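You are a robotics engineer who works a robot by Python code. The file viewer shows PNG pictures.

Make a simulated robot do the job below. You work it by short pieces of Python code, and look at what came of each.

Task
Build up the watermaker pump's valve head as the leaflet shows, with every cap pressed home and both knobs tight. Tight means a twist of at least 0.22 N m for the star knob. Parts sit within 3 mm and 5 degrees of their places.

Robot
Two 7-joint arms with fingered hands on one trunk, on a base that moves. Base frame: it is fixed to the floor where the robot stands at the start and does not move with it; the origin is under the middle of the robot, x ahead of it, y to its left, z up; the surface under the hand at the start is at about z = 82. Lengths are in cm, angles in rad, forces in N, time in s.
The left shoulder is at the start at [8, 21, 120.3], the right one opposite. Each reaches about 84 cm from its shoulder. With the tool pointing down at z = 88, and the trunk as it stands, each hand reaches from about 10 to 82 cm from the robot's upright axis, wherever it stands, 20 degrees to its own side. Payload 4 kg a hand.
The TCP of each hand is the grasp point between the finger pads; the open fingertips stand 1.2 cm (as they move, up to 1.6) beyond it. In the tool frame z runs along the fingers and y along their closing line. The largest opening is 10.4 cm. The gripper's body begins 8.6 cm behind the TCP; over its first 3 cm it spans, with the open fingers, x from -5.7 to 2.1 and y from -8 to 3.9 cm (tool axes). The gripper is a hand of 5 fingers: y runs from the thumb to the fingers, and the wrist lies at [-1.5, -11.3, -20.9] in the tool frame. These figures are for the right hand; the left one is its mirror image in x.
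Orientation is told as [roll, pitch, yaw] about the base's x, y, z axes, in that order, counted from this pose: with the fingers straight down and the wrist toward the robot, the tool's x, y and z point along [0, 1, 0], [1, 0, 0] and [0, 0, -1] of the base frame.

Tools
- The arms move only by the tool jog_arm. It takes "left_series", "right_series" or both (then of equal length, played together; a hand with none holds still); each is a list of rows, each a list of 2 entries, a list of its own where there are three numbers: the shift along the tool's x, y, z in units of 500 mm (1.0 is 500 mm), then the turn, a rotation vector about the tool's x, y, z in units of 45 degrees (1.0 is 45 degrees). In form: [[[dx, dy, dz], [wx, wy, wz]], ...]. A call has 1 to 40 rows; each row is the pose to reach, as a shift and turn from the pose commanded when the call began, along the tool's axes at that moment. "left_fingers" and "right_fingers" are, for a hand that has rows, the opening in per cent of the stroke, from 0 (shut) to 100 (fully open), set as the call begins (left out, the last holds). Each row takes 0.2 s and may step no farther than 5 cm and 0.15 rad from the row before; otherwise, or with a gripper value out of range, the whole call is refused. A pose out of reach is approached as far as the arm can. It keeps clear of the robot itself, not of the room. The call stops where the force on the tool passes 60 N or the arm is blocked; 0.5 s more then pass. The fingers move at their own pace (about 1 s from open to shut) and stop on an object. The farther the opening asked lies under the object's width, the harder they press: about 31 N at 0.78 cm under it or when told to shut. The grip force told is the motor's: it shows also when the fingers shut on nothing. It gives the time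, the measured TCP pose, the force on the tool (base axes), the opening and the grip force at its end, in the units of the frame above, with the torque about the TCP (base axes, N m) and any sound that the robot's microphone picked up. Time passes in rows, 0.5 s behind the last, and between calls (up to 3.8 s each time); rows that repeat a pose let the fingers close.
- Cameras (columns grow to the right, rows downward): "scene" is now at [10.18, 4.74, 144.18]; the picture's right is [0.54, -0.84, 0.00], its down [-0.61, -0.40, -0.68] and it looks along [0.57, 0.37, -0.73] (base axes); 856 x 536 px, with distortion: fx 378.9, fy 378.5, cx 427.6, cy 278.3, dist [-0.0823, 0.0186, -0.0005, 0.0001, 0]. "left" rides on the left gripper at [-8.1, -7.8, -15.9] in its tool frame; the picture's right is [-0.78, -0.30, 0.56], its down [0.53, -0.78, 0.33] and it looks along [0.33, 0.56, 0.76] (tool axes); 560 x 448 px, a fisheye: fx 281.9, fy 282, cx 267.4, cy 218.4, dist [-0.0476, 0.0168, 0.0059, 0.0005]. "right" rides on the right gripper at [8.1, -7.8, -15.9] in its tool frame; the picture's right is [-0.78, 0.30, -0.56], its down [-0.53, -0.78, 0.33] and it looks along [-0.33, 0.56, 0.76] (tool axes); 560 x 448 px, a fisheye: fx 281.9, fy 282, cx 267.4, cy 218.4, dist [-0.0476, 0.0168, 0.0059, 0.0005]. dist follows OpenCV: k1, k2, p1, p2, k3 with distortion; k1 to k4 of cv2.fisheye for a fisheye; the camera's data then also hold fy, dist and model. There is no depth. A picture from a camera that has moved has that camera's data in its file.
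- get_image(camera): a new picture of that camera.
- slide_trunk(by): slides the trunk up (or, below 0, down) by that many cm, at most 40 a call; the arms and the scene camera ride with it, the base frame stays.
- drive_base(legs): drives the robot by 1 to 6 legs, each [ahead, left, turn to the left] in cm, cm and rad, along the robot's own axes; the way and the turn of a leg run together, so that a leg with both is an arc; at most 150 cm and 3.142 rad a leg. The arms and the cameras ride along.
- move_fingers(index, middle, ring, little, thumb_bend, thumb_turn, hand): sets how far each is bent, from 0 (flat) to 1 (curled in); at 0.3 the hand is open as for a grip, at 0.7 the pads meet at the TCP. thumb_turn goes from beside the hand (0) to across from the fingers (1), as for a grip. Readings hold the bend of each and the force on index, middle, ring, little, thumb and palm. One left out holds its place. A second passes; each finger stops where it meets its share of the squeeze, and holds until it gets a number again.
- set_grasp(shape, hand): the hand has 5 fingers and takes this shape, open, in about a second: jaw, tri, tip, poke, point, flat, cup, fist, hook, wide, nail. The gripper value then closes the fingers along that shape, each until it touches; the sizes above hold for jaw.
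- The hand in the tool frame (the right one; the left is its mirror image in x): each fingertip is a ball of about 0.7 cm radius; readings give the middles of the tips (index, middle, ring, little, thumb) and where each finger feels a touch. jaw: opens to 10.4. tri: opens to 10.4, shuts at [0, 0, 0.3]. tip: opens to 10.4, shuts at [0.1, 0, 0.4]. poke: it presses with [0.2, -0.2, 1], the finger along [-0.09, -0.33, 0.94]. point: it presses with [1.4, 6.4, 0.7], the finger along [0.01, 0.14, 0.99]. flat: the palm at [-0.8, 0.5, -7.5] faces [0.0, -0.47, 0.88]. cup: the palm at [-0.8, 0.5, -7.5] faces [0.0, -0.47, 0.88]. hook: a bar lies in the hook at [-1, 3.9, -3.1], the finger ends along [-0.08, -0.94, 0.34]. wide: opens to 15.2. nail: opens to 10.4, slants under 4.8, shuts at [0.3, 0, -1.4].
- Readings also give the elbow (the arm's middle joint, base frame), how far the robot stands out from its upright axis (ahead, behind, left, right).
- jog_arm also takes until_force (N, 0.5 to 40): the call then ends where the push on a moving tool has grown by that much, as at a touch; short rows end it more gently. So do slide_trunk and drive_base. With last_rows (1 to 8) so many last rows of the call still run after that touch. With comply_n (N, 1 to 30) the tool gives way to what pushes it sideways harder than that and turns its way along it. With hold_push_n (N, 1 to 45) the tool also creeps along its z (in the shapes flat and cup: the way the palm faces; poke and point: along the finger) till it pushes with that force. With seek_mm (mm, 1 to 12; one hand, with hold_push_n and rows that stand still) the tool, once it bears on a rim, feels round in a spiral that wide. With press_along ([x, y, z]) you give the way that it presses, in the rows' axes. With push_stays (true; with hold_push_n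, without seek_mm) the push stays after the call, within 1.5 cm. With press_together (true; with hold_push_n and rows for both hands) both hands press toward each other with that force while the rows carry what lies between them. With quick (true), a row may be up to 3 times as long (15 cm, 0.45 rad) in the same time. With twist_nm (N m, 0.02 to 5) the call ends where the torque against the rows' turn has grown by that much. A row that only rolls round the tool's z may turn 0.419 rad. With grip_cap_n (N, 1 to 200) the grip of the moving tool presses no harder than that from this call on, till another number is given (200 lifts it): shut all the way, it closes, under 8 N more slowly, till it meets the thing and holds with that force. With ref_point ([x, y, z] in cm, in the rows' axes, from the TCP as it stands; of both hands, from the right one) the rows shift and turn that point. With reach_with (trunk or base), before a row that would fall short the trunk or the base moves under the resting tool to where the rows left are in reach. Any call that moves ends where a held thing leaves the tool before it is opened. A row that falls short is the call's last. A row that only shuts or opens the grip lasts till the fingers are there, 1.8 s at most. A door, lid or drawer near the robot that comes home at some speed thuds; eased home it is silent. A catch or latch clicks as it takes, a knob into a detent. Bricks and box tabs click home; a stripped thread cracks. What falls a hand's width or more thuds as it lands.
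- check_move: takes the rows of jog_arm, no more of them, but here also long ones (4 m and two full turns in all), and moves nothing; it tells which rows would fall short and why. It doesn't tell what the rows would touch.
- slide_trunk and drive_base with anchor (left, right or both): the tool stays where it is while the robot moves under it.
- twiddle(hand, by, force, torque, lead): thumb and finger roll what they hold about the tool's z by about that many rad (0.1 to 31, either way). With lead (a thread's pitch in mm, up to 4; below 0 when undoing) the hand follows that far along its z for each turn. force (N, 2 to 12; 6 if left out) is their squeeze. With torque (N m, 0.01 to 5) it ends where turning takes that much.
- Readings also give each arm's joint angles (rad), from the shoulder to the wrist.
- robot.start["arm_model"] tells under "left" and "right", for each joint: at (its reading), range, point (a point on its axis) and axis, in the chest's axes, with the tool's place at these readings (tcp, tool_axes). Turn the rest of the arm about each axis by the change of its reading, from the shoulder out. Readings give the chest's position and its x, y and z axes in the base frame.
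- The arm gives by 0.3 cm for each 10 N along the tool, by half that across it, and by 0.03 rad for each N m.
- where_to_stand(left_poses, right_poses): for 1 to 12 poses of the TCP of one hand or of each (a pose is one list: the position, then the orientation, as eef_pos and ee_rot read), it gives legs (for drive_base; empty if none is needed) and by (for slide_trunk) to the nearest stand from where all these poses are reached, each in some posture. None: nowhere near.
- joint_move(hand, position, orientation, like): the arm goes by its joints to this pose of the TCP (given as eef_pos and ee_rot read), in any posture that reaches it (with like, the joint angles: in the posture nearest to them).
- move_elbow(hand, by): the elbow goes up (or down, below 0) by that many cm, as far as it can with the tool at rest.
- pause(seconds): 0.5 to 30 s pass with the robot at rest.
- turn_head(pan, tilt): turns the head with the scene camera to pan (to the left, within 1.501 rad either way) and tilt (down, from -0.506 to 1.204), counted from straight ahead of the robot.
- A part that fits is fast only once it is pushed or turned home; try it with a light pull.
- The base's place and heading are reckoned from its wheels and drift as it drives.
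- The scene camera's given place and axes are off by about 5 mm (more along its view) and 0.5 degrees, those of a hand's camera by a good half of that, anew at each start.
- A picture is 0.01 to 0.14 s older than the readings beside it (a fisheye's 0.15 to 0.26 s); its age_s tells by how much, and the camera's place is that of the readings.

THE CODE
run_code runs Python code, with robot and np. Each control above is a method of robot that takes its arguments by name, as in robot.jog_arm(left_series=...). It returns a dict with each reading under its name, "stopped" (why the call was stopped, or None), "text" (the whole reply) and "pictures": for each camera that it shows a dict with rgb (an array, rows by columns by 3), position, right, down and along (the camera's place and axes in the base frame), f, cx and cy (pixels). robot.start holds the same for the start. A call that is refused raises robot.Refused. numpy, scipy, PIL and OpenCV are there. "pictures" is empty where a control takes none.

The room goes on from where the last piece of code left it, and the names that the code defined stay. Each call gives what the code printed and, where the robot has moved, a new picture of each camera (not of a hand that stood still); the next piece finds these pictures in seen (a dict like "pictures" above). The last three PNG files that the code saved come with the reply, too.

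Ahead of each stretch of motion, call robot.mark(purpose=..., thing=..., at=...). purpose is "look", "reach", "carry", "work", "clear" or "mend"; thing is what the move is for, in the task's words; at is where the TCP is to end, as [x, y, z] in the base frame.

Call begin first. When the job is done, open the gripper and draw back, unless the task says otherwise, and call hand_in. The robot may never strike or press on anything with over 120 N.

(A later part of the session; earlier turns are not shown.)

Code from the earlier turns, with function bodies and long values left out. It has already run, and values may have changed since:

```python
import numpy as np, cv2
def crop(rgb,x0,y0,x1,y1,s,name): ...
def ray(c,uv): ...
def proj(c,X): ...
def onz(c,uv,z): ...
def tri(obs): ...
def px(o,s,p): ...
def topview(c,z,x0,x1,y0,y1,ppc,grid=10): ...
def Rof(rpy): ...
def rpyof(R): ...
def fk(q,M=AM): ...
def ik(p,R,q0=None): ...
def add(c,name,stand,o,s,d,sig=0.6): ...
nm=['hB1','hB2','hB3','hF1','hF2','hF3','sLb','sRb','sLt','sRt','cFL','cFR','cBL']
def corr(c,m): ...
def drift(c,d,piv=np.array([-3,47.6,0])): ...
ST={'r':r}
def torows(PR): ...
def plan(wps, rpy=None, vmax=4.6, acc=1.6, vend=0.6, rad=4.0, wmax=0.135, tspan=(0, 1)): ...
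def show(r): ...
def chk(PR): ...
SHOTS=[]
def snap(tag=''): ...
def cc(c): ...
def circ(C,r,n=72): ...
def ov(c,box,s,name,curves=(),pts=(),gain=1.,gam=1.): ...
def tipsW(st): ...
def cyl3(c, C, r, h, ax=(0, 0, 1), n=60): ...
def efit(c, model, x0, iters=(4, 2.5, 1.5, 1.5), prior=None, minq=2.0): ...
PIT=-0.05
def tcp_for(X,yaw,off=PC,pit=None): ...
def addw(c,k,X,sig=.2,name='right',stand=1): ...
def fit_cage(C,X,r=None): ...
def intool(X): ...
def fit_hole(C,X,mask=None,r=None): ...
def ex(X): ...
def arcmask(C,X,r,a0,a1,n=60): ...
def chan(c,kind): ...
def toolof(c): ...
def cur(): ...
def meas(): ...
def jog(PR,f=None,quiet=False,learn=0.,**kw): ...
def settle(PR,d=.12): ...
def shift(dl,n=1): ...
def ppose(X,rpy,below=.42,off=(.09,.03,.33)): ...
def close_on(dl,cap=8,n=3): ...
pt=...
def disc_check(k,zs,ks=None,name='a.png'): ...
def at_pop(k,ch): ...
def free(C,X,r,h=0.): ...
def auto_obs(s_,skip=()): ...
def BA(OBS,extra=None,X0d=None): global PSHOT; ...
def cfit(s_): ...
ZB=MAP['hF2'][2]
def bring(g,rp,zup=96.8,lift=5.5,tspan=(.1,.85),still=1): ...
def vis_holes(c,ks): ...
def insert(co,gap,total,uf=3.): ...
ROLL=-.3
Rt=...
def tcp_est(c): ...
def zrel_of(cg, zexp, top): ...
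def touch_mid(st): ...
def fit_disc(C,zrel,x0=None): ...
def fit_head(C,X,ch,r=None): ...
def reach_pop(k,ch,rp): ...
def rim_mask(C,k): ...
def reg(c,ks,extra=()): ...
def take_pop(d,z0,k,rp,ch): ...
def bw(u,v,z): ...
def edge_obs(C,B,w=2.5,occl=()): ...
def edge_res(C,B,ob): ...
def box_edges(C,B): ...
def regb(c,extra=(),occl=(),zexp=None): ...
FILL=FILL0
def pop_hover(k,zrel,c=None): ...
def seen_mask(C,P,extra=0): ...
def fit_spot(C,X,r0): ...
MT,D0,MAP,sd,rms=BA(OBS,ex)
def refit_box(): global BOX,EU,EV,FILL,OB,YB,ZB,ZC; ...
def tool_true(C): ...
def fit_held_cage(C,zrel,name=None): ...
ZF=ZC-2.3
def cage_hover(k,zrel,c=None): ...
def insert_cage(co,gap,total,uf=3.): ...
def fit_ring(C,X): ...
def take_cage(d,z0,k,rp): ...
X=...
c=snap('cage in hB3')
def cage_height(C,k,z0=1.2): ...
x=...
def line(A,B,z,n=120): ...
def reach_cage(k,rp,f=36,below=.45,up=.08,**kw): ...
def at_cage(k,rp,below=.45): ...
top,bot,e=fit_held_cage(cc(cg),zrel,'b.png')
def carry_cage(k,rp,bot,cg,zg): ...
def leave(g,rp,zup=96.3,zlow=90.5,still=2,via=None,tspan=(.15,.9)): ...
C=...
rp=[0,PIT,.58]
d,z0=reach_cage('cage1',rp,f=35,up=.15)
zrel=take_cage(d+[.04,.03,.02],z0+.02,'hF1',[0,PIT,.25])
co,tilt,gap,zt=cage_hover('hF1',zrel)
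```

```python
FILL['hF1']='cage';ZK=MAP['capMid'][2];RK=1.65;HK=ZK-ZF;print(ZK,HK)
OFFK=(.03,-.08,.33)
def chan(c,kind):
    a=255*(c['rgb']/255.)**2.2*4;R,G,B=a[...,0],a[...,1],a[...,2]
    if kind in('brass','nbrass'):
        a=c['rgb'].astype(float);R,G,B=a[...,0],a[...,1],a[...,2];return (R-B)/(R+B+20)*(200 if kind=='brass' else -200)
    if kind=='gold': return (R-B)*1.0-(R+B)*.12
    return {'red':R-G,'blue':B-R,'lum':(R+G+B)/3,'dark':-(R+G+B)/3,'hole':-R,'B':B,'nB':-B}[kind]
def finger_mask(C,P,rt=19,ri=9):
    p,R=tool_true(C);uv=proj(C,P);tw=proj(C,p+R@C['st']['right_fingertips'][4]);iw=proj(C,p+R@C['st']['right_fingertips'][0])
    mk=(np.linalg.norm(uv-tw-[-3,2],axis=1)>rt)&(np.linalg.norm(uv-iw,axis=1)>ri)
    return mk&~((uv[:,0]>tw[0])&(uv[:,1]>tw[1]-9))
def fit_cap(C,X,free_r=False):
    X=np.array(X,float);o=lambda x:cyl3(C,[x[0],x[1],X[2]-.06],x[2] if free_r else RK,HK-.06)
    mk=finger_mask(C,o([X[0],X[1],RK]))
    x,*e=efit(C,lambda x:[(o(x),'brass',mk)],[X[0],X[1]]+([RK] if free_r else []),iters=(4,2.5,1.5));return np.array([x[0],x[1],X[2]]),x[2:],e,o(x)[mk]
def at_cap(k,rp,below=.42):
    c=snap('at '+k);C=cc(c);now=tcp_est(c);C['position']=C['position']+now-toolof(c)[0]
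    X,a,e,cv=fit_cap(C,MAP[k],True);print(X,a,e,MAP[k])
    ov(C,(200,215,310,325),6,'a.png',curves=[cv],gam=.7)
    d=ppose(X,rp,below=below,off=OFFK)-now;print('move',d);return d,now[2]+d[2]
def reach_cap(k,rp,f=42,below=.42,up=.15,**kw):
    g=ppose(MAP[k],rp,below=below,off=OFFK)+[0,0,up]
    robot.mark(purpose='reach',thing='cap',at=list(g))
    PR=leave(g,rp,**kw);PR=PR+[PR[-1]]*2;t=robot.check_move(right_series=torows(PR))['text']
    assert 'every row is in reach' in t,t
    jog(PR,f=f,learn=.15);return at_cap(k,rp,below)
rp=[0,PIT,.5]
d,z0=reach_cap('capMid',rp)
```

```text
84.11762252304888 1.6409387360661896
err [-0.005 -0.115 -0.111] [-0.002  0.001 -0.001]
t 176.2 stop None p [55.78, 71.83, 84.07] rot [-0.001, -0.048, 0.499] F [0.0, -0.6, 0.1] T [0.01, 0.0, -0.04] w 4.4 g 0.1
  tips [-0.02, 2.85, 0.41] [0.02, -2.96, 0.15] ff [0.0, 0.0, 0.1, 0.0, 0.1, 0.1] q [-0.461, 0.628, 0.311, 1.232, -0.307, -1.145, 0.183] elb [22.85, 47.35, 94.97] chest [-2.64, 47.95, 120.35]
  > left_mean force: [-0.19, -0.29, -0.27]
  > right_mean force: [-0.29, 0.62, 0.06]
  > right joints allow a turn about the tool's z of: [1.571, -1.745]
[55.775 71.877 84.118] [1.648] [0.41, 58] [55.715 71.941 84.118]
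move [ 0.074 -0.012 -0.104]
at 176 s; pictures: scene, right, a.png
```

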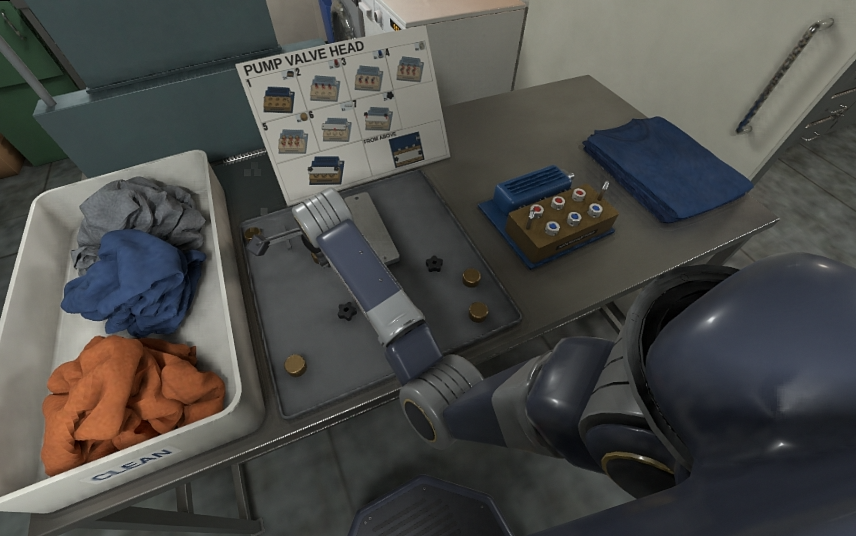

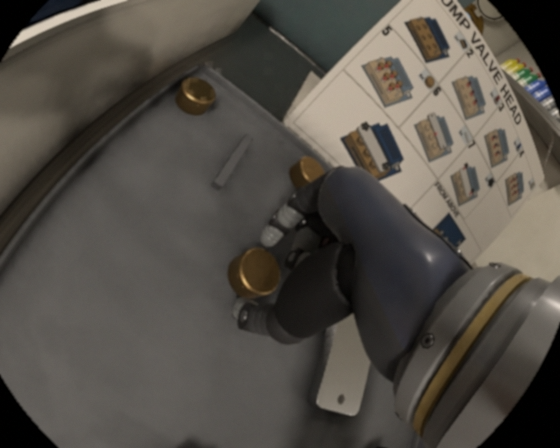

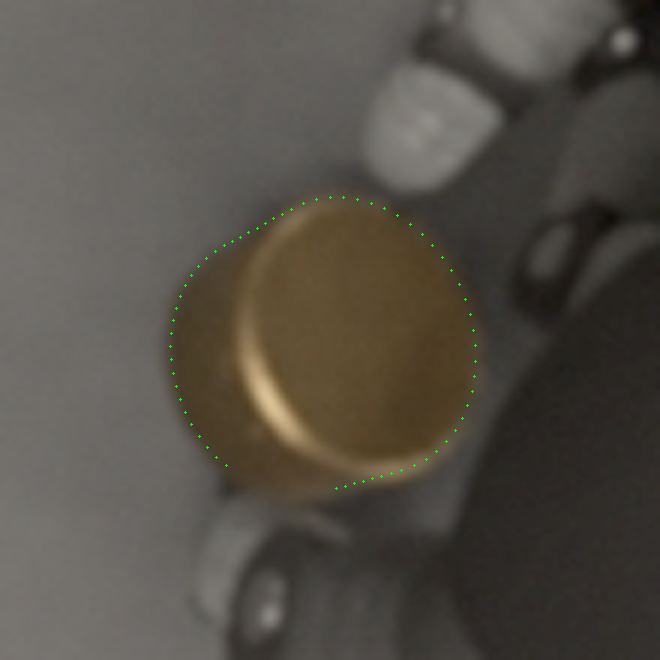

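```python
ZCT=ZB+1.32
def take_cap(d,z0,k,rp,cap=8):
    r=close_on(d,cap=cap);cg=snap('grip cap');zrel,zg=zrel_of(cg,z0,ZK)
    C=cc(cg);p,R=tool_true(C);X=p+R@touch_mid(r);X[2]=C['position'][2]-zrel
    X,a,e,cv=fit_cap(C,X);pt,Rt=toolof(cg);loc=Rt.T@(X-pt);print('in tool',loc,e)
    ov(C,(205,235,295,315),9,'b.png',curves=[cv],gam=.7)
    assert r['right_grasp_force']>1.5 and np.linalg.norm(loc[:2])<.7
    g=np.r_[MAP[k][:2]-(Rof(rp)@loc)[:2],zg+ZCT-ZF+.55]
    robot.mark(purpose='carry',thing='cap',at=[g[0],g[1],89.9])
    PR=bring(g,rp,still=2);t=robot.check_move(right_series=torows(PR))['text'];assert 'every row is in reach' in t,t
    jog(PR,learn=.15);return zrel,loc
zrel,loc=take_cap(d+[0,0,.03],z0+.03,'hB3',[0,PIT,.42])
c=snap('cap over hB3');C,x,e=regb(c);pt,Rt=tool_true(C);X=pt+Rt@loc;print(x,e,pt,X,C['position'][2]-zrel,MAP['hB3'])
ov(C,(190,235,295,315),8,'a.png',curves=[cyl3(C,X-[0,0,.06],RK,HK-.06),cyl3(C,MAP['hB3']+[0,0,1.32],1.265,1.32)],gam=.6)
ov(C,(190,235,295,315),8,'c.png',gam=.6);
```

```text
err [ 0.053  0.034 -0.102] [ 0.    -0.    -0.001]
t 177.3 stop None p [55.91, 71.91, 83.95] rot [0.0, -0.05, 0.499] F [0.3, 0.0, 0.1] T [-0.01, -0.03, -0.03] w 3.32 g 7.5
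  tips [-0.01, 2.21, 0.36] [0.03, -2.63, 0.21] ff [0.3, 0.0, 0.0, 0.0, 0.3, 0.1] q [-0.457, 0.628, 0.312, 1.229, -0.305, -1.141, 0.182] elb [22.93, 46.8, 94.94] chest [-2.63, 47.95, 120.35]
  > left_mean force: [-0.03, 0.06, 0.09]
  > right_mean force: [0.12, -0.38, 0.19]
  > right joints allow a turn about the tool's z of: [1.571, -1.745]
tcp z [84.01 83.95 84.06]
Traceback (most recent call last):
  File "code86", line 13, in <module>
    zrel,loc=take_cap(d+[0,0,.03],z0+.03,'hB3',[0,PIT,.42])
             ~~~~~~~~^^^^^^^^^^^^^^^^^^^^^^^^^^^^^^^^^^^^^^
  File "code86", line 5, in take_cap
    C=cc(cg);p,R=tool_true(C);X=p+R@touch_mid(r);X[2]=C['position'][2]-zrel
                                    ~~~~~~~~~^^^
  File "code46", line 3, in touch_mid
    t=st.get('right_touch');return (np.array(t[0])+np.array(t[4]))/2
                                             ~^^^
TypeError: 'NoneType' object is not subscriptable
at 177 s; pictures: scene, right
```

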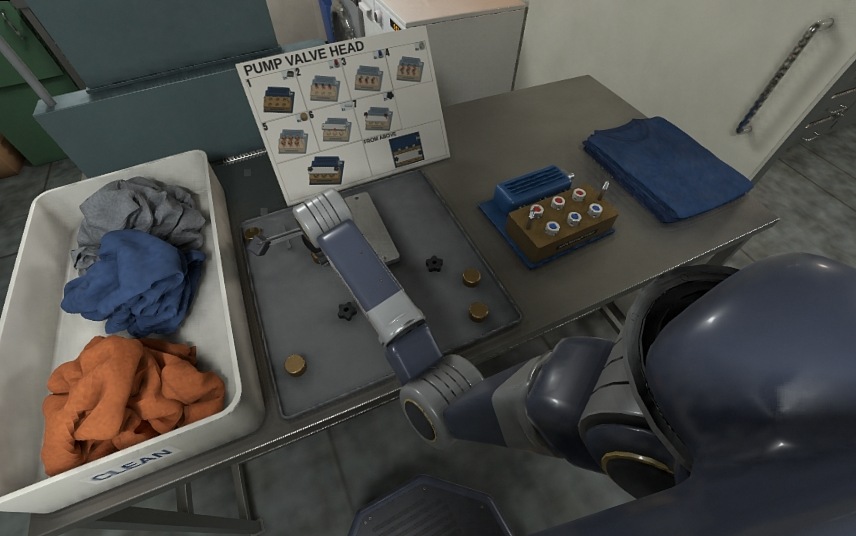

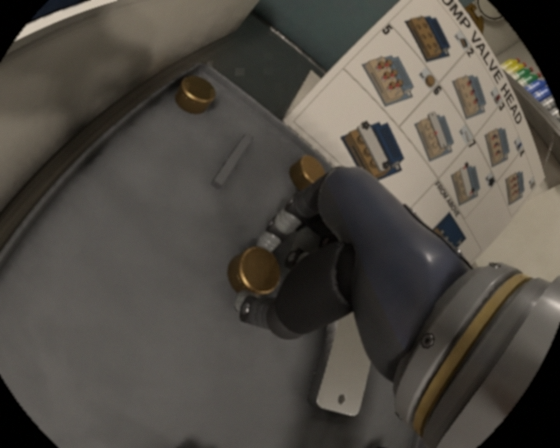

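```python
def close_on(dl,cap=8,n=5):
    p,R=cur();r=jog([(p+dl,R)]*n,f=0,grip_cap_n=cap)
    t=r.get('right_touch')
    if not(t and t[0] and t[4]) or min(r['right_finger forces'][0],r['right_finger forces'][4])<1.5:
        r=robot.pause(seconds=.5);ST['r']=r;show(r)
    return r
def carry_cap(z0,k,rp):
    r=ST['r'];cg=snap('grip cap');zrel,zg=zrel_of(cg,z0,ZK)
    C=cc(cg);p,R=tool_true(C);X=p+R@touch_mid(r);X[2]=C['position'][2]-zrel
    X,a,e,cv=fit_cap(C,X);pt,Rt=toolof(cg);loc=Rt.T@(X-pt);print('in tool',loc,e)
    ov(C,(205,235,295,315),9,'b.png',curves=[cv],gam=.7)
    assert r['right_grasp_force']>1.5 and np.linalg.norm(loc[:2])<.7
    g=np.r_[MAP[k][:2]-(Rof(rp)@loc)[:2],zg+ZCT-ZF+.55]
    robot.mark(purpose='carry',thing='cap',at=[g[0],g[1],89.9])
    PR=bring(g,rp,still=2);t=robot.check_move(right_series=torows(PR))['text'];assert 'every row is in reach' in t,t
    jog(PR,learn=.15);return zrel,loc
r=robot.pause(seconds=.5);ST['r']=r;show(r)
zrel,loc=carry_cap(84.02,'hB3',[0,PIT,.42])
c=snap('cap over hB3');C,x,e=regb(c);pt,Rt=tool_true(C);X=pt+Rt@loc;print(x,e,pt,X,C['position'][2]-zrel,MAP['hB3'])
ov(C,(190,235,295,315),8,'a.png',curves=[cyl3(C,X-[0,0,.06],RK,HK-.06),cyl3(C,MAP['hB3']+[0,0,1.32],1.265,1.32)],gam=.6)
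ov(C,(190,235,295,315),8,'c.png',gam=.6);
```

```text
t 177.8 stop None p [55.89, 71.91, 83.93] rot [0.0, -0.049, 0.5] F [1.2, 0.0, 0.7] T [-0.03, -0.01, 0.01] w 3.09 g 7.6
  tips [0.15, 1.98, 0.42] [-0.08, -2.29, 0.23] ff [6.0, 0.0, 0.0, 0.0, 5.8, 0.0] q [-0.459, 0.628, 0.312, 1.229, -0.305, -1.141, 0.182] elb [22.93, 46.8, 94.94] chest [-2.63, 47.95, 120.35]
  > left_mean force: [-0.17, 0.02, 0.26]
  > right_mean force: [-0.12, -0.14, -0.18]
  > right_touch: [[0.15, 1.64, 0.23], -, -, -, [-0.11, -1.84, 0.31]]
tcp z [83.99 83.93 84.02]
in tool [ 0.13  -0.039 -0.139] [0.34, 41]
err [ 0.171 -0.04   0.065] [0.001 0.002 0.004]
t 182.1 stop None p [68.95, 18.31, 91.65] rot [0.002, -0.049, 0.424] F [0.3, 0.3, -1.3] T [0.03, -0.01, 0.01] w 2.97 g 7.8
  tips [0.15, 1.98, 0.42] [-0.08, -2.29, 0.23] ff [6.1, 0.1, 0.0, 0.0, 5.9, 0.1] q [0.667, 0.941, 0.625, 1.082, 0.106, -1.552, -1.052] elb [37.69, 30.8, 101.23] chest [-2.54, 47.79, 120.39]
  > left_mean force: [0.1, 0.27, -0.09]
  > right_mean force: [-0.33, 0.07, -0.74]
  > right_touch: [[0.07, 1.6, 0.3], -, -, -, [-0.08, -1.79, 0.35]]
  > right joints allow a turn about the tool's z of: [2.618, -0.873]
[ 0.002  0.045 -0.068] ([39, 20, 9, 15], array([-0.7,  1.4, -0.8]), 0.11) [68.822 18.269 91.577] [68.727 18.369 91.714] 91.75097896176358 [68.684 18.45  88.211]
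at 182 s; pictures: scene, right, b.png, a.png, c.png
```

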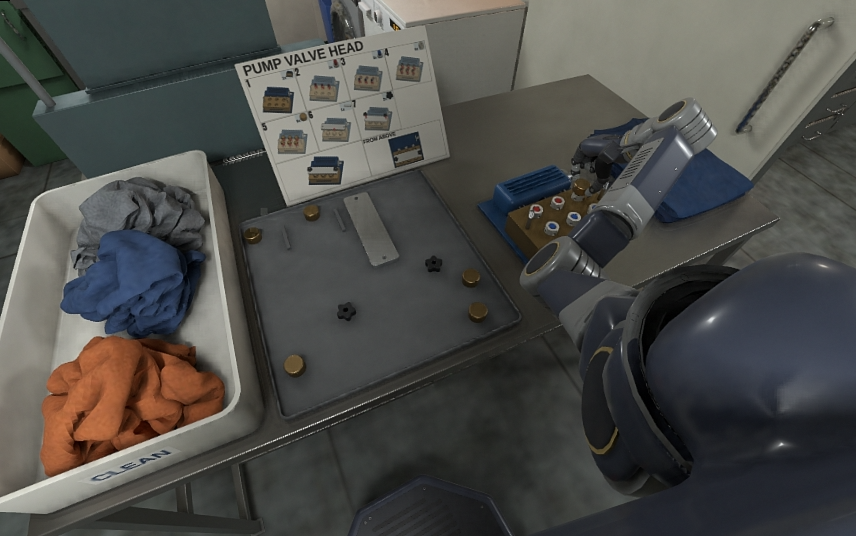

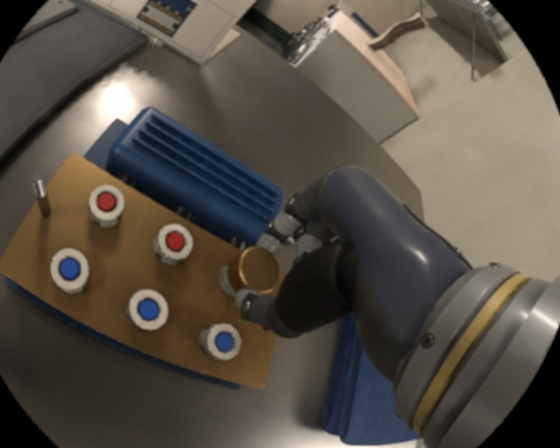

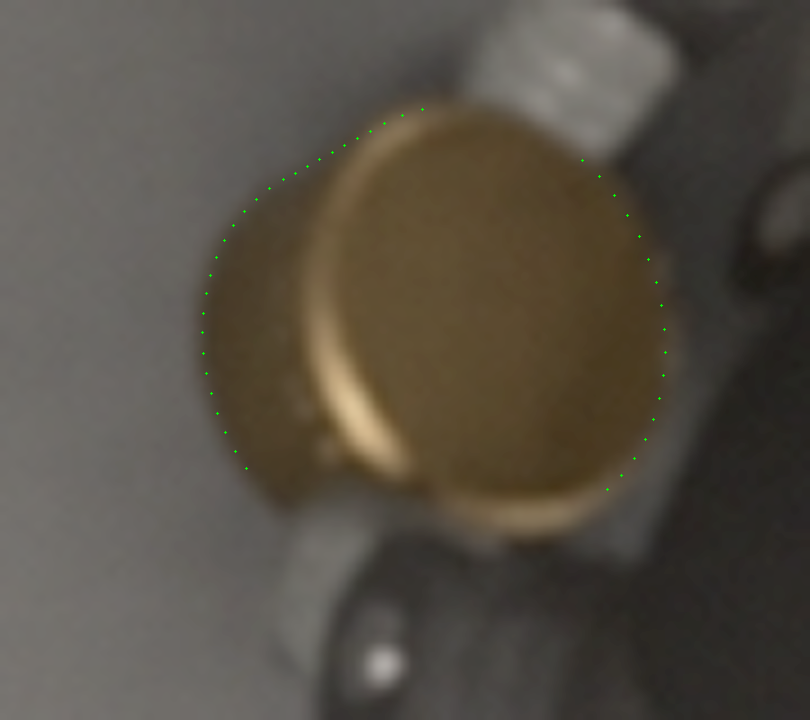

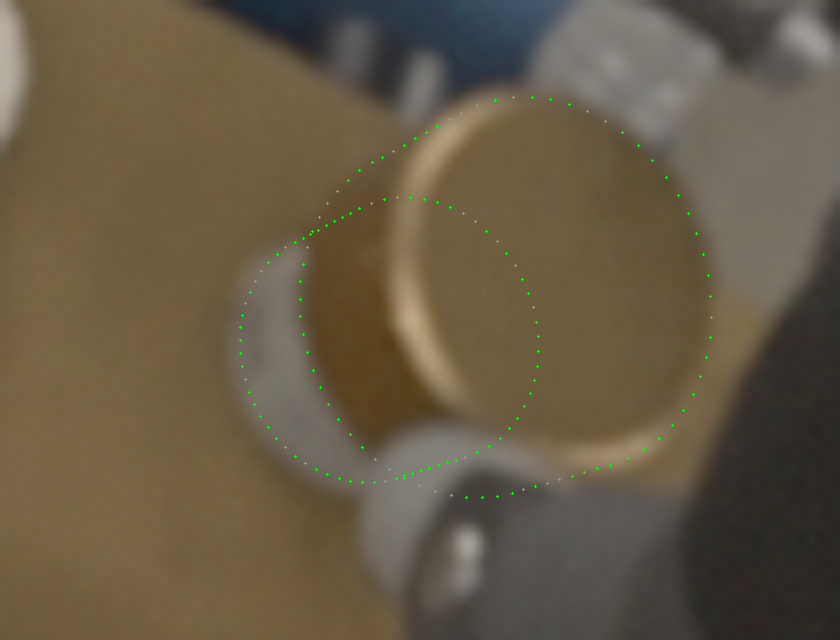

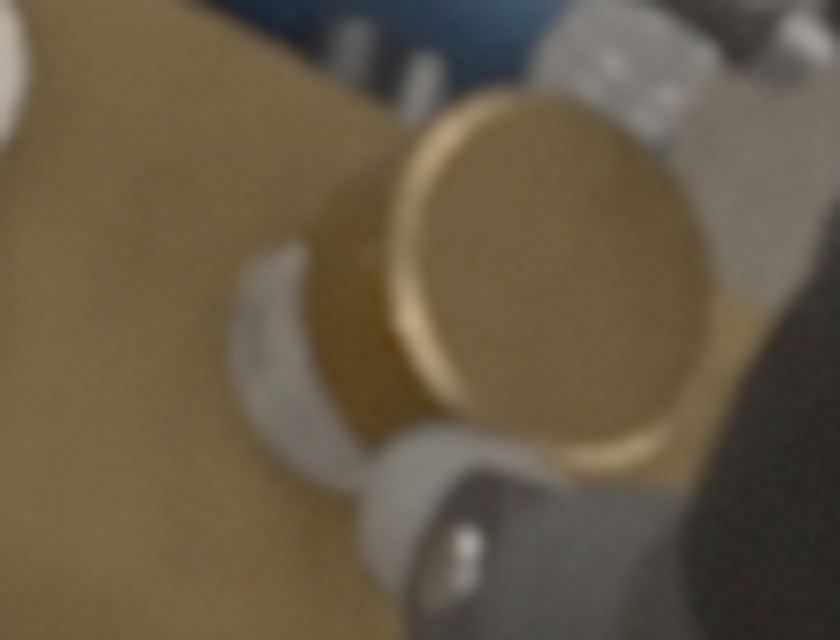

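```python
def ring_top(C,k,z):
    X=MAP[k]+[0,0,z];mk=np.zeros(74,bool);mk[:30]=True
    m=lambda x:[(cyl3(C,[x[0],x[1],X[2]],1.265,1.3),'B',mk),(circ([x[0],x[1],X[2]],.785,60),'dark',None)]
    x,*e=efit(C,m,X[:2],iters=(3,2,1.5));return x-X[:2],e
obs={}
for k in nm[:6]:
    if k!='hB3':
        v=(MAP[k]-C['position']);print(k,ring_top(C,k,1.32),'shift per cm of height',(v[:2]/-v[2]).round(2))
def cap_hover(k,zrel,loc,c=None):
    c=c or snap('cap over '+k);C,x,e=regb(c);pt,Rt=tool_true(C);X0=pt+Rt@loc;X0[2]=C['position'][2]-zrel;print(x,e,'tcp',pt)
    o=lambda x:cyl3(C,[x[0],x[1],X0[2]-.06],RK,HK-.06);mk=finger_mask(C,o(X0),ri=0)
    y,*e=efit(C,lambda x:[(o(x),'nB',mk)],X0[:2],iters=(2.5,1.5,1.5),minq=8.)
    print('predicted',X0,'fitted',y,e,'corr',MAP[k][:2]-X0[:2],MAP[k][:2]-y,'gap',X0[2]-HK-ZCT)
    ov(C,(190,235,295,315),8,'a.png',curves=[o(y),cyl3(C,MAP[k]+[0,0,1.32],1.265,1.32)],gam=.6)
    return MAP[k][:2]-(X0[:2]+y)/2,X0[2]-HK-ZCT,pt[2]
co,gap,zt=cap_hover('hB3',zrel,loc,c);print(co)
```

```text
hB1 (array([-0.035, -0.039]), [0.23, 90]) shift per cm of height [0.29 0.33]
hB2 (array([-0.042,  0.024]), [0.23, 90]) shift per cm of height [0.43 0.07]
hF1 (array([-0.039, -0.024]), [0.2, 90]) shift per cm of height [0.05 0.21]
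hF2 (array([0.093, 0.017]), [0.19, 90]) shift per cm of height [ 0.19 -0.05]
hF3 (array([ 0.062, -0.02 ]), [0.17, 90]) shift per cm of height [ 0.33 -0.31]
[ 0.002  0.045 -0.068] ([39, 20, 9, 15], array([-0.7,  1.4, -0.8]), 0.11) tcp [68.822 18.269 91.577]
predicted [68.727 18.369 91.751] fitted [68.753 18.509] [0.38, 24] corr [-0.043  0.082] [-0.069 -0.059] gap 0.5789649243474031
[-0.056  0.011]
at 182 s; pictures: a.png
```

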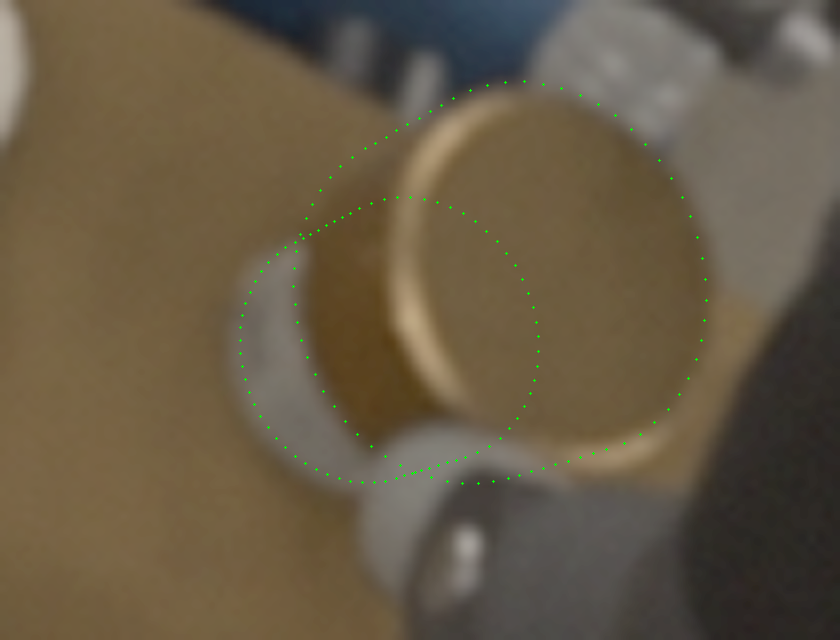

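```python
p,R=cur();q=p+[-.065,.05,0]
ds=[.2,.43,.58,.72,.88,1.1,1.35,1.6,1.8,1.95]
r=jog([(q+[0,0,-d],R) for d in ds],until_force=4)
c=snap('cap on hB3');C,x,e=regb(c);pt,Rt=tool_true(C);X=pt+Rt@loc;X[2]=C['position'][2]-zrel;print(pt,X,'bottom over block',X[2]-HK-ZB)
ov(C,(190,235,295,315),8,'a.png',curves=[cyl3(C,X-[0,0,.06],RK,HK-.06)],gam=.6);
```

```text
err [ 0.031 -0.07   0.092] [ 0.001 -0.002  0.002]
t 184.4 stop None p [68.83, 18.31, 89.76] rot [0.0, -0.052, 0.423] F [0.4, 0.3, 1.7] T [-0.01, 0.02, -0.01] w 2.97 g 7.8
  tips [0.15, 1.98, 0.42] [0.15, -2.28, 0.31] ff [6.4, 0.0, 0.0, 0.1, 6.0, 0.2] q [0.665, 0.911, 0.632, 1.066, 0.12, -1.511, -1.07] elb [37.24, 31.1, 100.42] chest [-2.57, 47.8, 120.4]
  > right_touch: [[0.13, 1.51, 0.26], -, -, -, [0.05, -1.67, 0.34]]
  > right joints allow a turn about the tool's z of: [2.618, -0.873]
[68.754 18.302 89.823] [68.66  18.402 89.971] bottom over block 0.11894283951708928
at 184 s; pictures: scene, right, a.png
```

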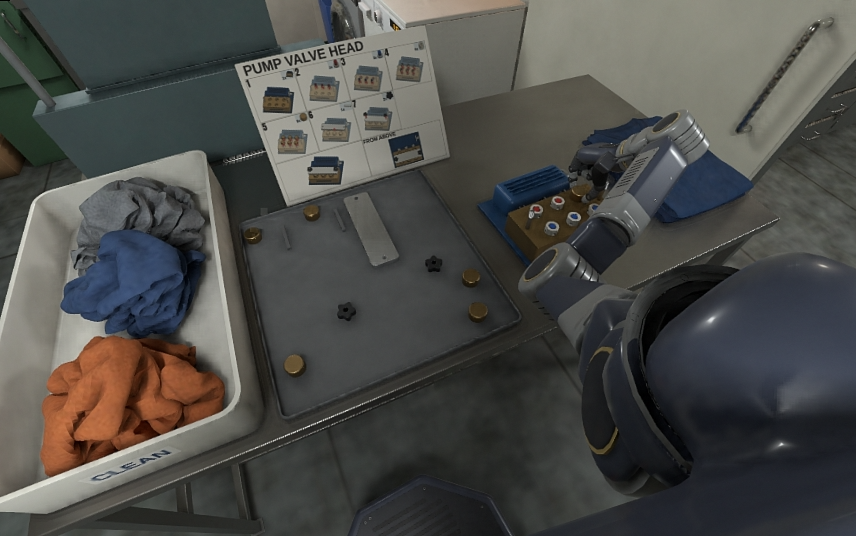

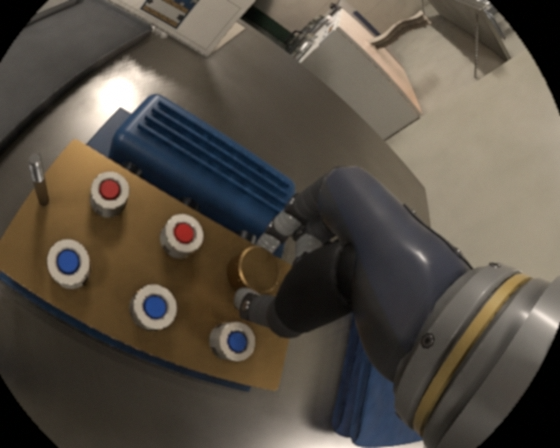

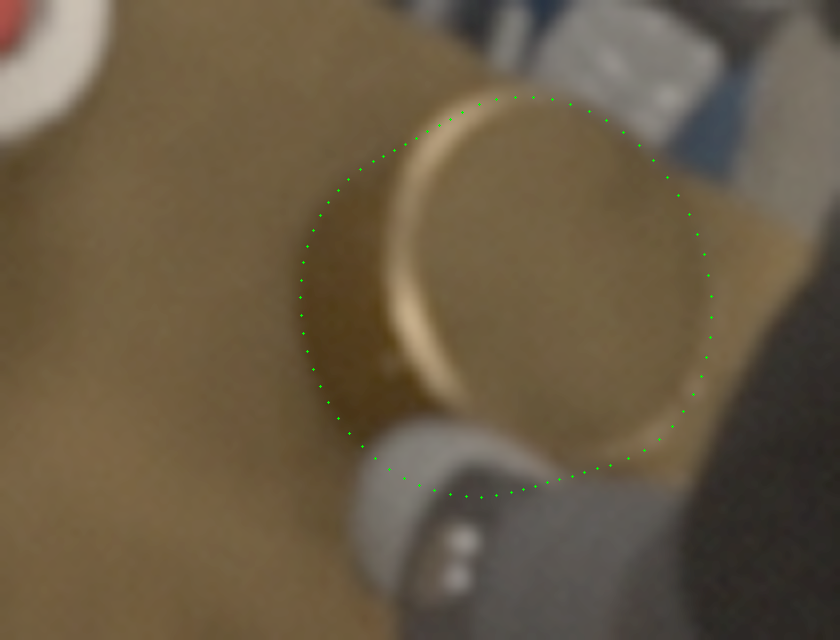

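```python
robot.mark(purpose='work',thing='cap',at=[68.8,18.3,89.6])
p,R=cur()
r=jog([(p+[0,0,-d],R) for d in(0,0,.1,.2,.3,.4,.5,.6,.7,.8,.9)],f=0,grip_cap_n=25,until_force=18)
print(r['text'].split('head pan')[1])
c=snap('cap pressed hB3');C,x,e=regb(c);pt,Rt=tool_true(C);print(pt)
ov(C,(190,235,295,315),8,'a.png',curves=[cyl3(C,MAP['hB3']+[0,0,HK-.06],RK,HK-.06)],gam=.6);
```

```text
err [ 0.121 -0.13   0.862] [-0.003 -0.005 -0.002]
t 186.8 stop None p [68.92, 18.25, 89.63] rot [-0.004, -0.053, 0.419] F [-4.2, -0.6, 13.1] T [-0.04, 0.08, 0.02] w 2.6 g 25.5
  tips [0.24, 1.92, 0.44] [0.08, -2.08, 0.19] ff [22.6, 0.0, 0.1, 0.0, 26.2, 0.1] q [0.667, 0.908, 0.63, 1.058, 0.122, -1.496, -1.073] elb [36.98, 31.23, 100.57] chest [-2.79, 47.77, 120.31]
  > right_touch: [[0.2, 1.55, 0.36], -, -, -, [-0.01, -1.74, 0.32]]
  > right joints allow a turn about the tool's z of: [2.618, -0.873]
  > heard: snap
, tilt: [-0.501, 0.949]
heard: snap
[68.748 18.272 89.622]
at 187 s; pictures: scene, right, a.png
```

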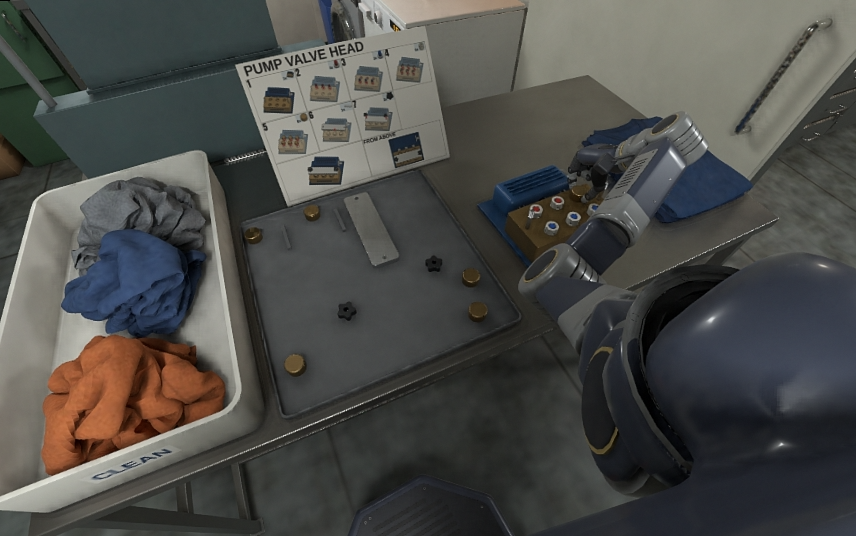

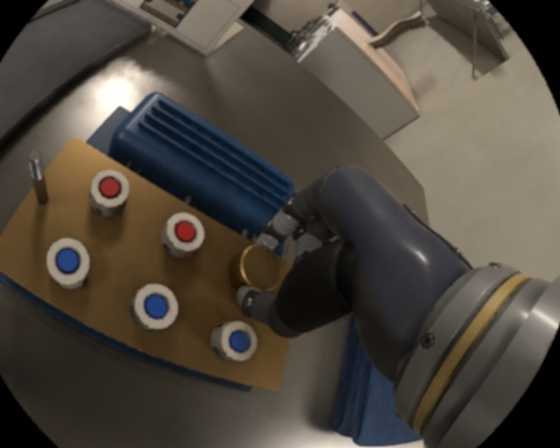

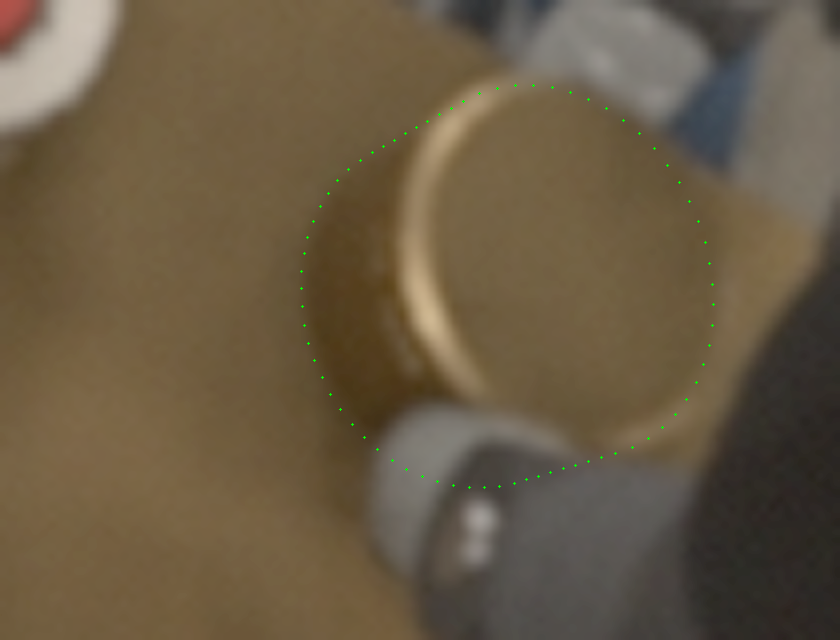

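```python
robot.mark(purpose='clear',thing='cap',at=[68.8,18.3,89.75])
p,R=cur();jog([(p+[0,0,.5],R),(p+[0,0,.85],R)])
FILL['hB3']='cap'
rp=[ROLL,PIT,.75]
d,z0=reach_cap('capR1',rp,f=41)
```

```text
err [ 0.001 -0.15   0.022] [-0.     0.002  0.002]
t 187.5 stop None p [68.8, 18.23, 89.64] rot [0.001, -0.048, 0.423] F [0.2, -1.2, 2.3] T [-0.04, 0.04, -0.01] w 2.53 g 24.7
  tips [0.24, 1.92, 0.44] [0.09, -2.11, 0.27] ff [23.0, 0.0, 0.0, 0.0, 23.3, 0.0] q [0.667, 0.911, 0.628, 1.065, 0.12, -1.511, -1.07] elb [37.11, 31.32, 100.59] chest [-2.6, 47.83, 120.36]
  > right_touch: [[0.13, 1.59, 0.38], -, -, -, [0.01, -1.74, 0.24]]
  > right joints allow a turn about the tool's z of: [2.618, -0.873]
err [-0.06  -0.007  0.016] [ 0.002  0.002 -0.005]
t 192.1 stop None p [50.46, 41.63, 84.2] rot [-0.297, -0.05, 0.745] F [-0.2, 0.8, 0.1] T [0.02, -0.01, 0.01] w 4.33 g 0.1
  tips [-0.01, 2.73, 0.41] [-0.05, -2.92, 0.31] ff [0.0, 0.0, 0.0, 0.0, 0.0, 0.0] q [-0.066, -0.033, 0.438, 2.005, 0.194, -1.246, -0.684] elb [11.58, 32.52, 90.4] chest [-2.76, 47.97, 120.3]
  > left_mean force: [-0.4, 0.1, 0.33]
  > right_mean force: [-0.04, 0.77, 0.46]
  > right joints allow a turn about the tool's z of: [4.014, -1.222]
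[50.603 41.437 84.127] [1.75] [0.32, 65] [50.521 41.543 84.127]
move [ 0.169 -0.084 -0.131]
at 192 s; pictures: scene, right, a.png
```

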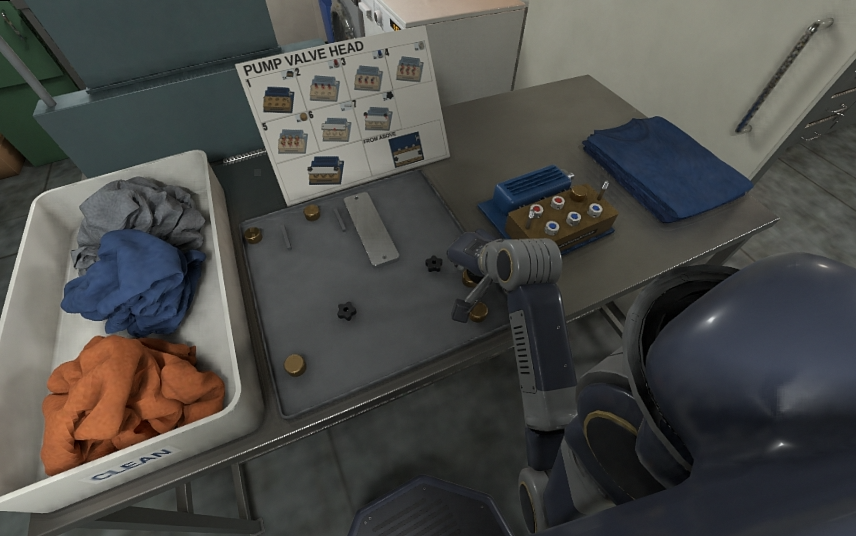

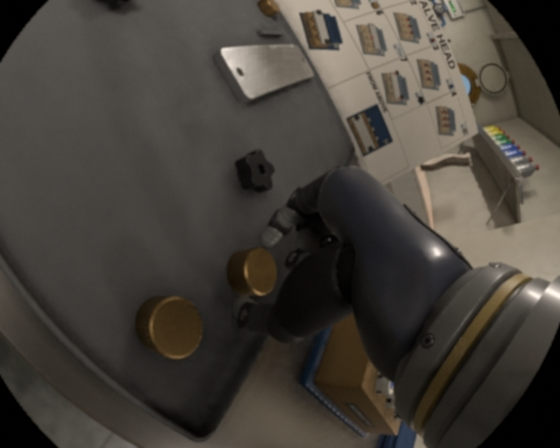

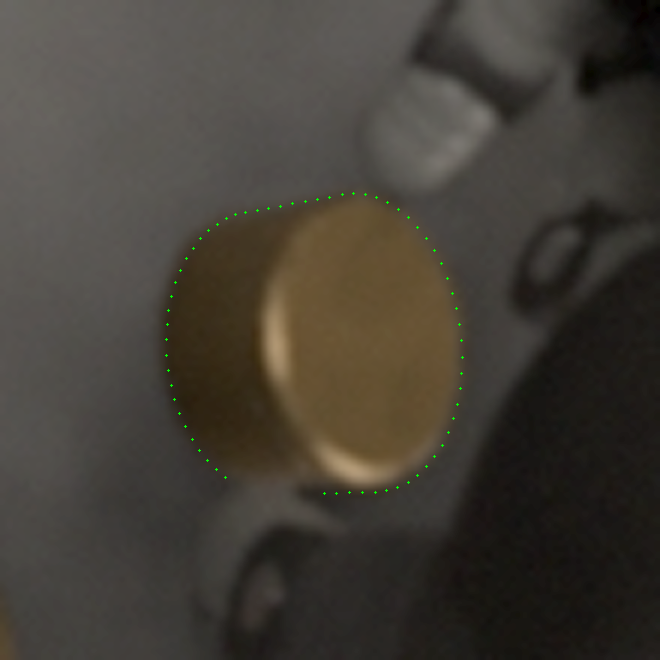

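```python
RK=1.68
def rim_light(C,X):
    # inner edge of the bright bevel on the cap's top
    mk=arcmask(C,X,1.5,110,215)|arcmask(C,X,1.5,268,305)
    m=lambda x:[(circ([x[0],x[1],X[2]],1.47,60),'dark',mk)]
    x,*e=efit(C,m,X[:2],iters=(2.5,1.5,1.5),minq=6.,prior=lambda x:(x-X[:2])/.1*.3);return np.array([x[0],x[1],X[2]]),e
def cap_hover(k,zrel,loc,c=None):
    cg=[s for s in SHOTS if s['tag']=='grip cap'][-1];Cg=cc(cg);pg,Rg=tool_true(Cg);Y,e0=rim_light(Cg,pg+Rg@loc);l0=Rg.T@(Y-pg)
    c=c or snap('cap over '+k);C,x,e=regb(c);pt,Rt=tool_true(C);X0=pt+Rt@loc;print(x,e,'tcp',pt)
    Y,e1=rim_light(C,X0);sh=Y-(pt+Rt@l0);print('shift in hand',sh,e0,e1)
    X=X0+.7*np.r_[sh[:2],0];X[2]=C['position'][2]-zrel;co=(MAP[k]-X)[:2];print('cap',X,'corr',co,'gap',X[2]-HK-ZCT)
    ov(C,(190,235,295,315),8,'a.png',curves=[cyl3(C,X-[0,0,.06],RK,HK-.06),cyl3(C,MAP[k]+[0,0,1.32],1.265,1.32)],gam=.6)
    return co,X[2]-HK-ZCT,pt[2]
close_on(d+[-.03,.03,.03],cap=8)
zrel,loc=carry_cap(z0+.03,'hF3',[ROLL,PIT,1.0])
co,gap,zt=cap_hover('hF3',zrel,loc)
```

```text
err [ 0.031 -0.06  -0.181] [ 0.002  0.002 -0.004]
t 193.6 stop None p [50.66, 41.52, 83.91] rot [-0.297, -0.05, 0.745] F [0.4, 1.5, 0.7] T [-0.01, -0.03, 0.0] w 2.9 g 8.3
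  tips [0.0, 2.01, 0.37] [-0.04, -2.28, 0.24] ff [6.4, 0.1, 0.1, 0.0, 6.4, 0.0] q [-0.065, -0.03, 0.44, 1.998, 0.194, -1.243, -0.688] elb [11.58, 32.52, 90.4] chest [-2.75, 47.97, 120.3]
  > left_mean force: [-0.03, -0.11, 0.02]
  > right_mean force: [-0.04, -0.18, 0.23]
  > right_touch: [[-0.11, 1.49, 0.32], -, -, -, [0.15, -1.79, 0.26]]
  > right joints allow a turn about the tool's z of: [4.014, -1.222]
tcp z [84.01 83.91 84.06]
in tool [-0.053 -0.101 -0.119] [0.16, 35]
err [-0.    -0.147  0.022] [ 0.003 -0.002 -0.003]
t 197.0 stop None p [64.12, 15.97, 91.62] rot [-0.3, -0.053, 0.997] F [-0.5, 0.0, -1.1] T [0.03, 0.0, -0.02] w 2.77 g 8.5
  tips [-0.06, 1.92, 0.41] [-0.17, -2.39, 0.26] ff [6.7, 0.0, 0.0, 0.1, 6.7, 0.0] q [0.775, 0.848, 0.569, 1.206, 0.321, -1.766, -1.696] elb [35.52, 28.85, 99.48] chest [-2.66, 47.86, 120.16]
  > left_mean force: [0.18, 0.14, 0.19]
  > right_mean force: [0.23, 0.09, -1.42]
  > right_touch: [[-0.13, 1.48, 0.24], -, -, -, [-0.13, -1.72, 0.18]]
  > right joints allow a turn about the tool's z of: [4.538, -1.92]
[ 0.056  0.126 -0.08 ] ([40, 8, 3, 13], array([ 0.4, -0.3,  0.4]), 0.18) tcp [64.2   16.171 91.597]
shift in hand [ 0.186 -0.008 -0.   ] [0.06, 13] [0.16, 22]
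cap [64.285 16.067 91.681] corr [-0.209 -0.049] gap 0.508953217830566
at 197 s; pictures: scene, right, b.png, a.png
```

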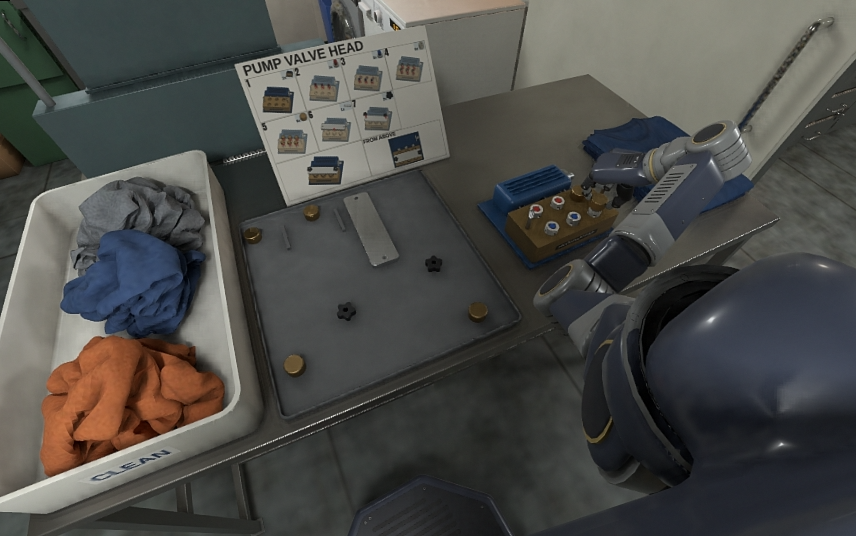

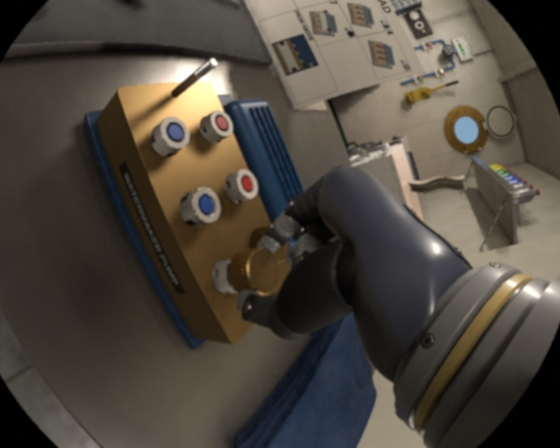

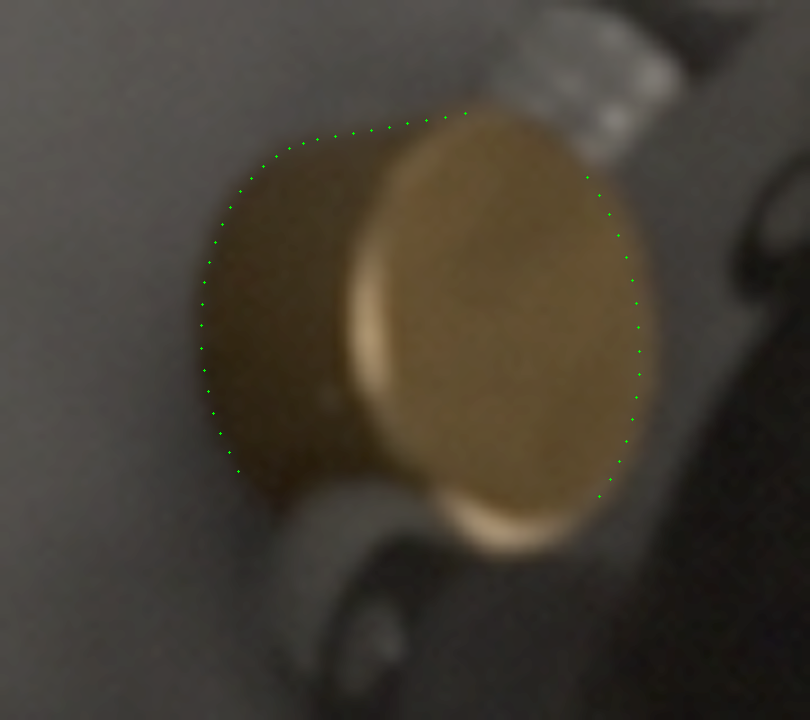

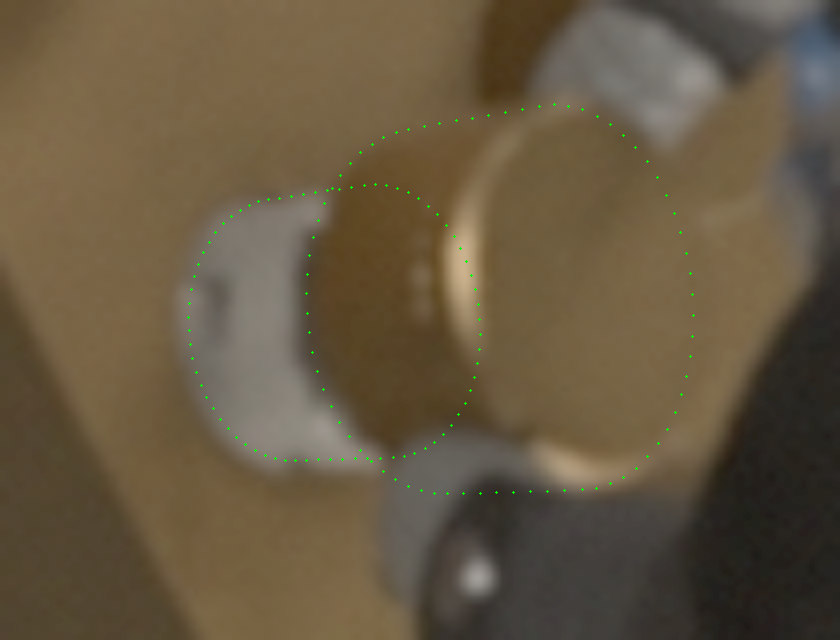

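```python
def set_cap(co,gap):
    p,R=cur();q=p+[co[0],co[1],0]
    ds=[max(gap-.3,0)*.7,max(gap-.13,0),gap+.02,gap+.16,gap+.34,gap+.62,gap+.95,gap+1.2,gap+1.34]
    r=jog([(q+[0,0,-d],R) for d in ds],until_force=4)
    return r,p[2]-meas()[0][2]
def press_cap(depth=.85):
    p,R=cur();robot.mark(purpose='work',thing='cap',at=list(p-[0,0,.15]))
    r=jog([(p+[0,0,-d],R) for d in(0,.1,.3,.5,.7,depth,depth,.5,.1)],f=0,grip_cap_n=25)
    print('SNAP' if 'snap' in r['text'] else 'no snap heard');return r
r,dz=set_cap([-.24,-.047],gap);print(dz)
```

```text
err [ 0.12   0.014 -0.05 ] [ 0.002 -0.001 -0.003]
t 199.1 stop None p [64.0, 16.01, 89.71] rot [-0.3, -0.053, 0.997] F [0.7, 0.6, 0.7] T [0.01, 0.03, -0.01] w 2.77 g 8.4
  tips [-0.06, 1.92, 0.41] [0.03, -2.34, 0.19] ff [6.5, 0.1, 0.0, 0.0, 6.4, 0.0] q [0.775, 0.813, 0.574, 1.194, 0.332, -1.733, -1.721] elb [34.53, 29.13, 98.25] chest [-2.66, 47.86, 120.16]
  > right_touch: [[-0.05, 1.44, 0.34], -, -, -, [0.04, -1.68, 0.2]]
  > right joints allow a turn about the tool's z of: [4.538, -1.745]
1.8989537030545165
at 199 s; pictures: scene, right
```

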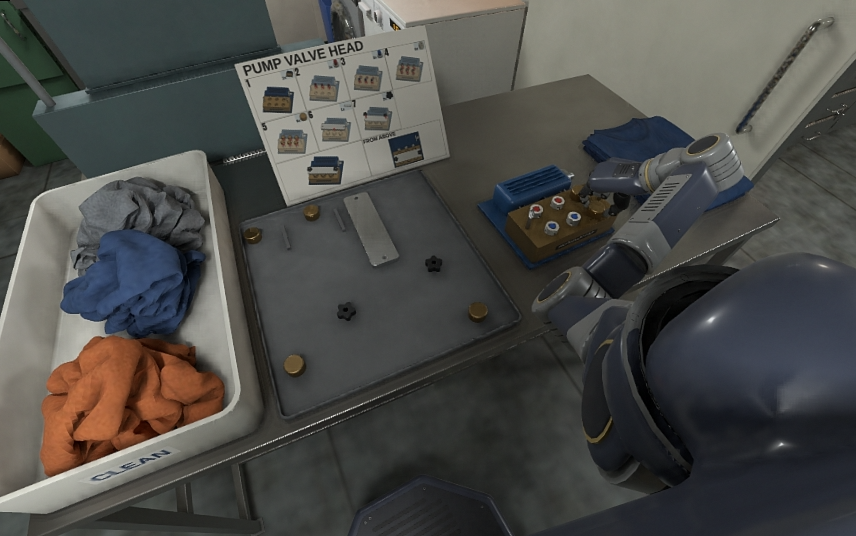

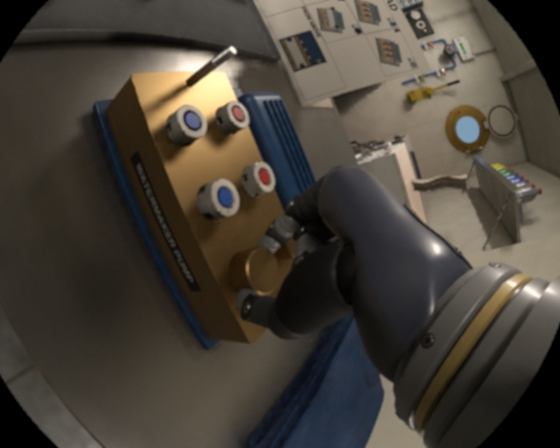

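```python
r=press_cap(.9)
```

```text
err [ 0.17  -0.036 -0.1  ] [-0.004 -0.002  0.005]
t 201.4 stop None p [64.05, 15.96, 89.56] rot [-0.304, -0.048, 1.005] F [3.3, -0.5, -0.8] T [0.01, -0.02, 0.05] w 2.27 g 24.6
  tips [-0.06, 1.92, 0.41] [-0.1, -2.07, 0.16] ff [25.1, 0.0, 0.0, 0.0, 23.9, 0.0] q [0.777, 0.813, 0.569, 1.19, 0.335, -1.731, -1.73] elb [34.62, 29.03, 98.41] chest [-2.64, 47.77, 120.24]
  > right_touch: [[-0.1, 1.53, 0.29], -, -, -, [-0.13, -1.67, 0.11]]
  > right joints allow a turn about the tool's z of: [4.538, -1.745]
  > heard: snap
SNAP
at 201 s; pictures: scene, right
```

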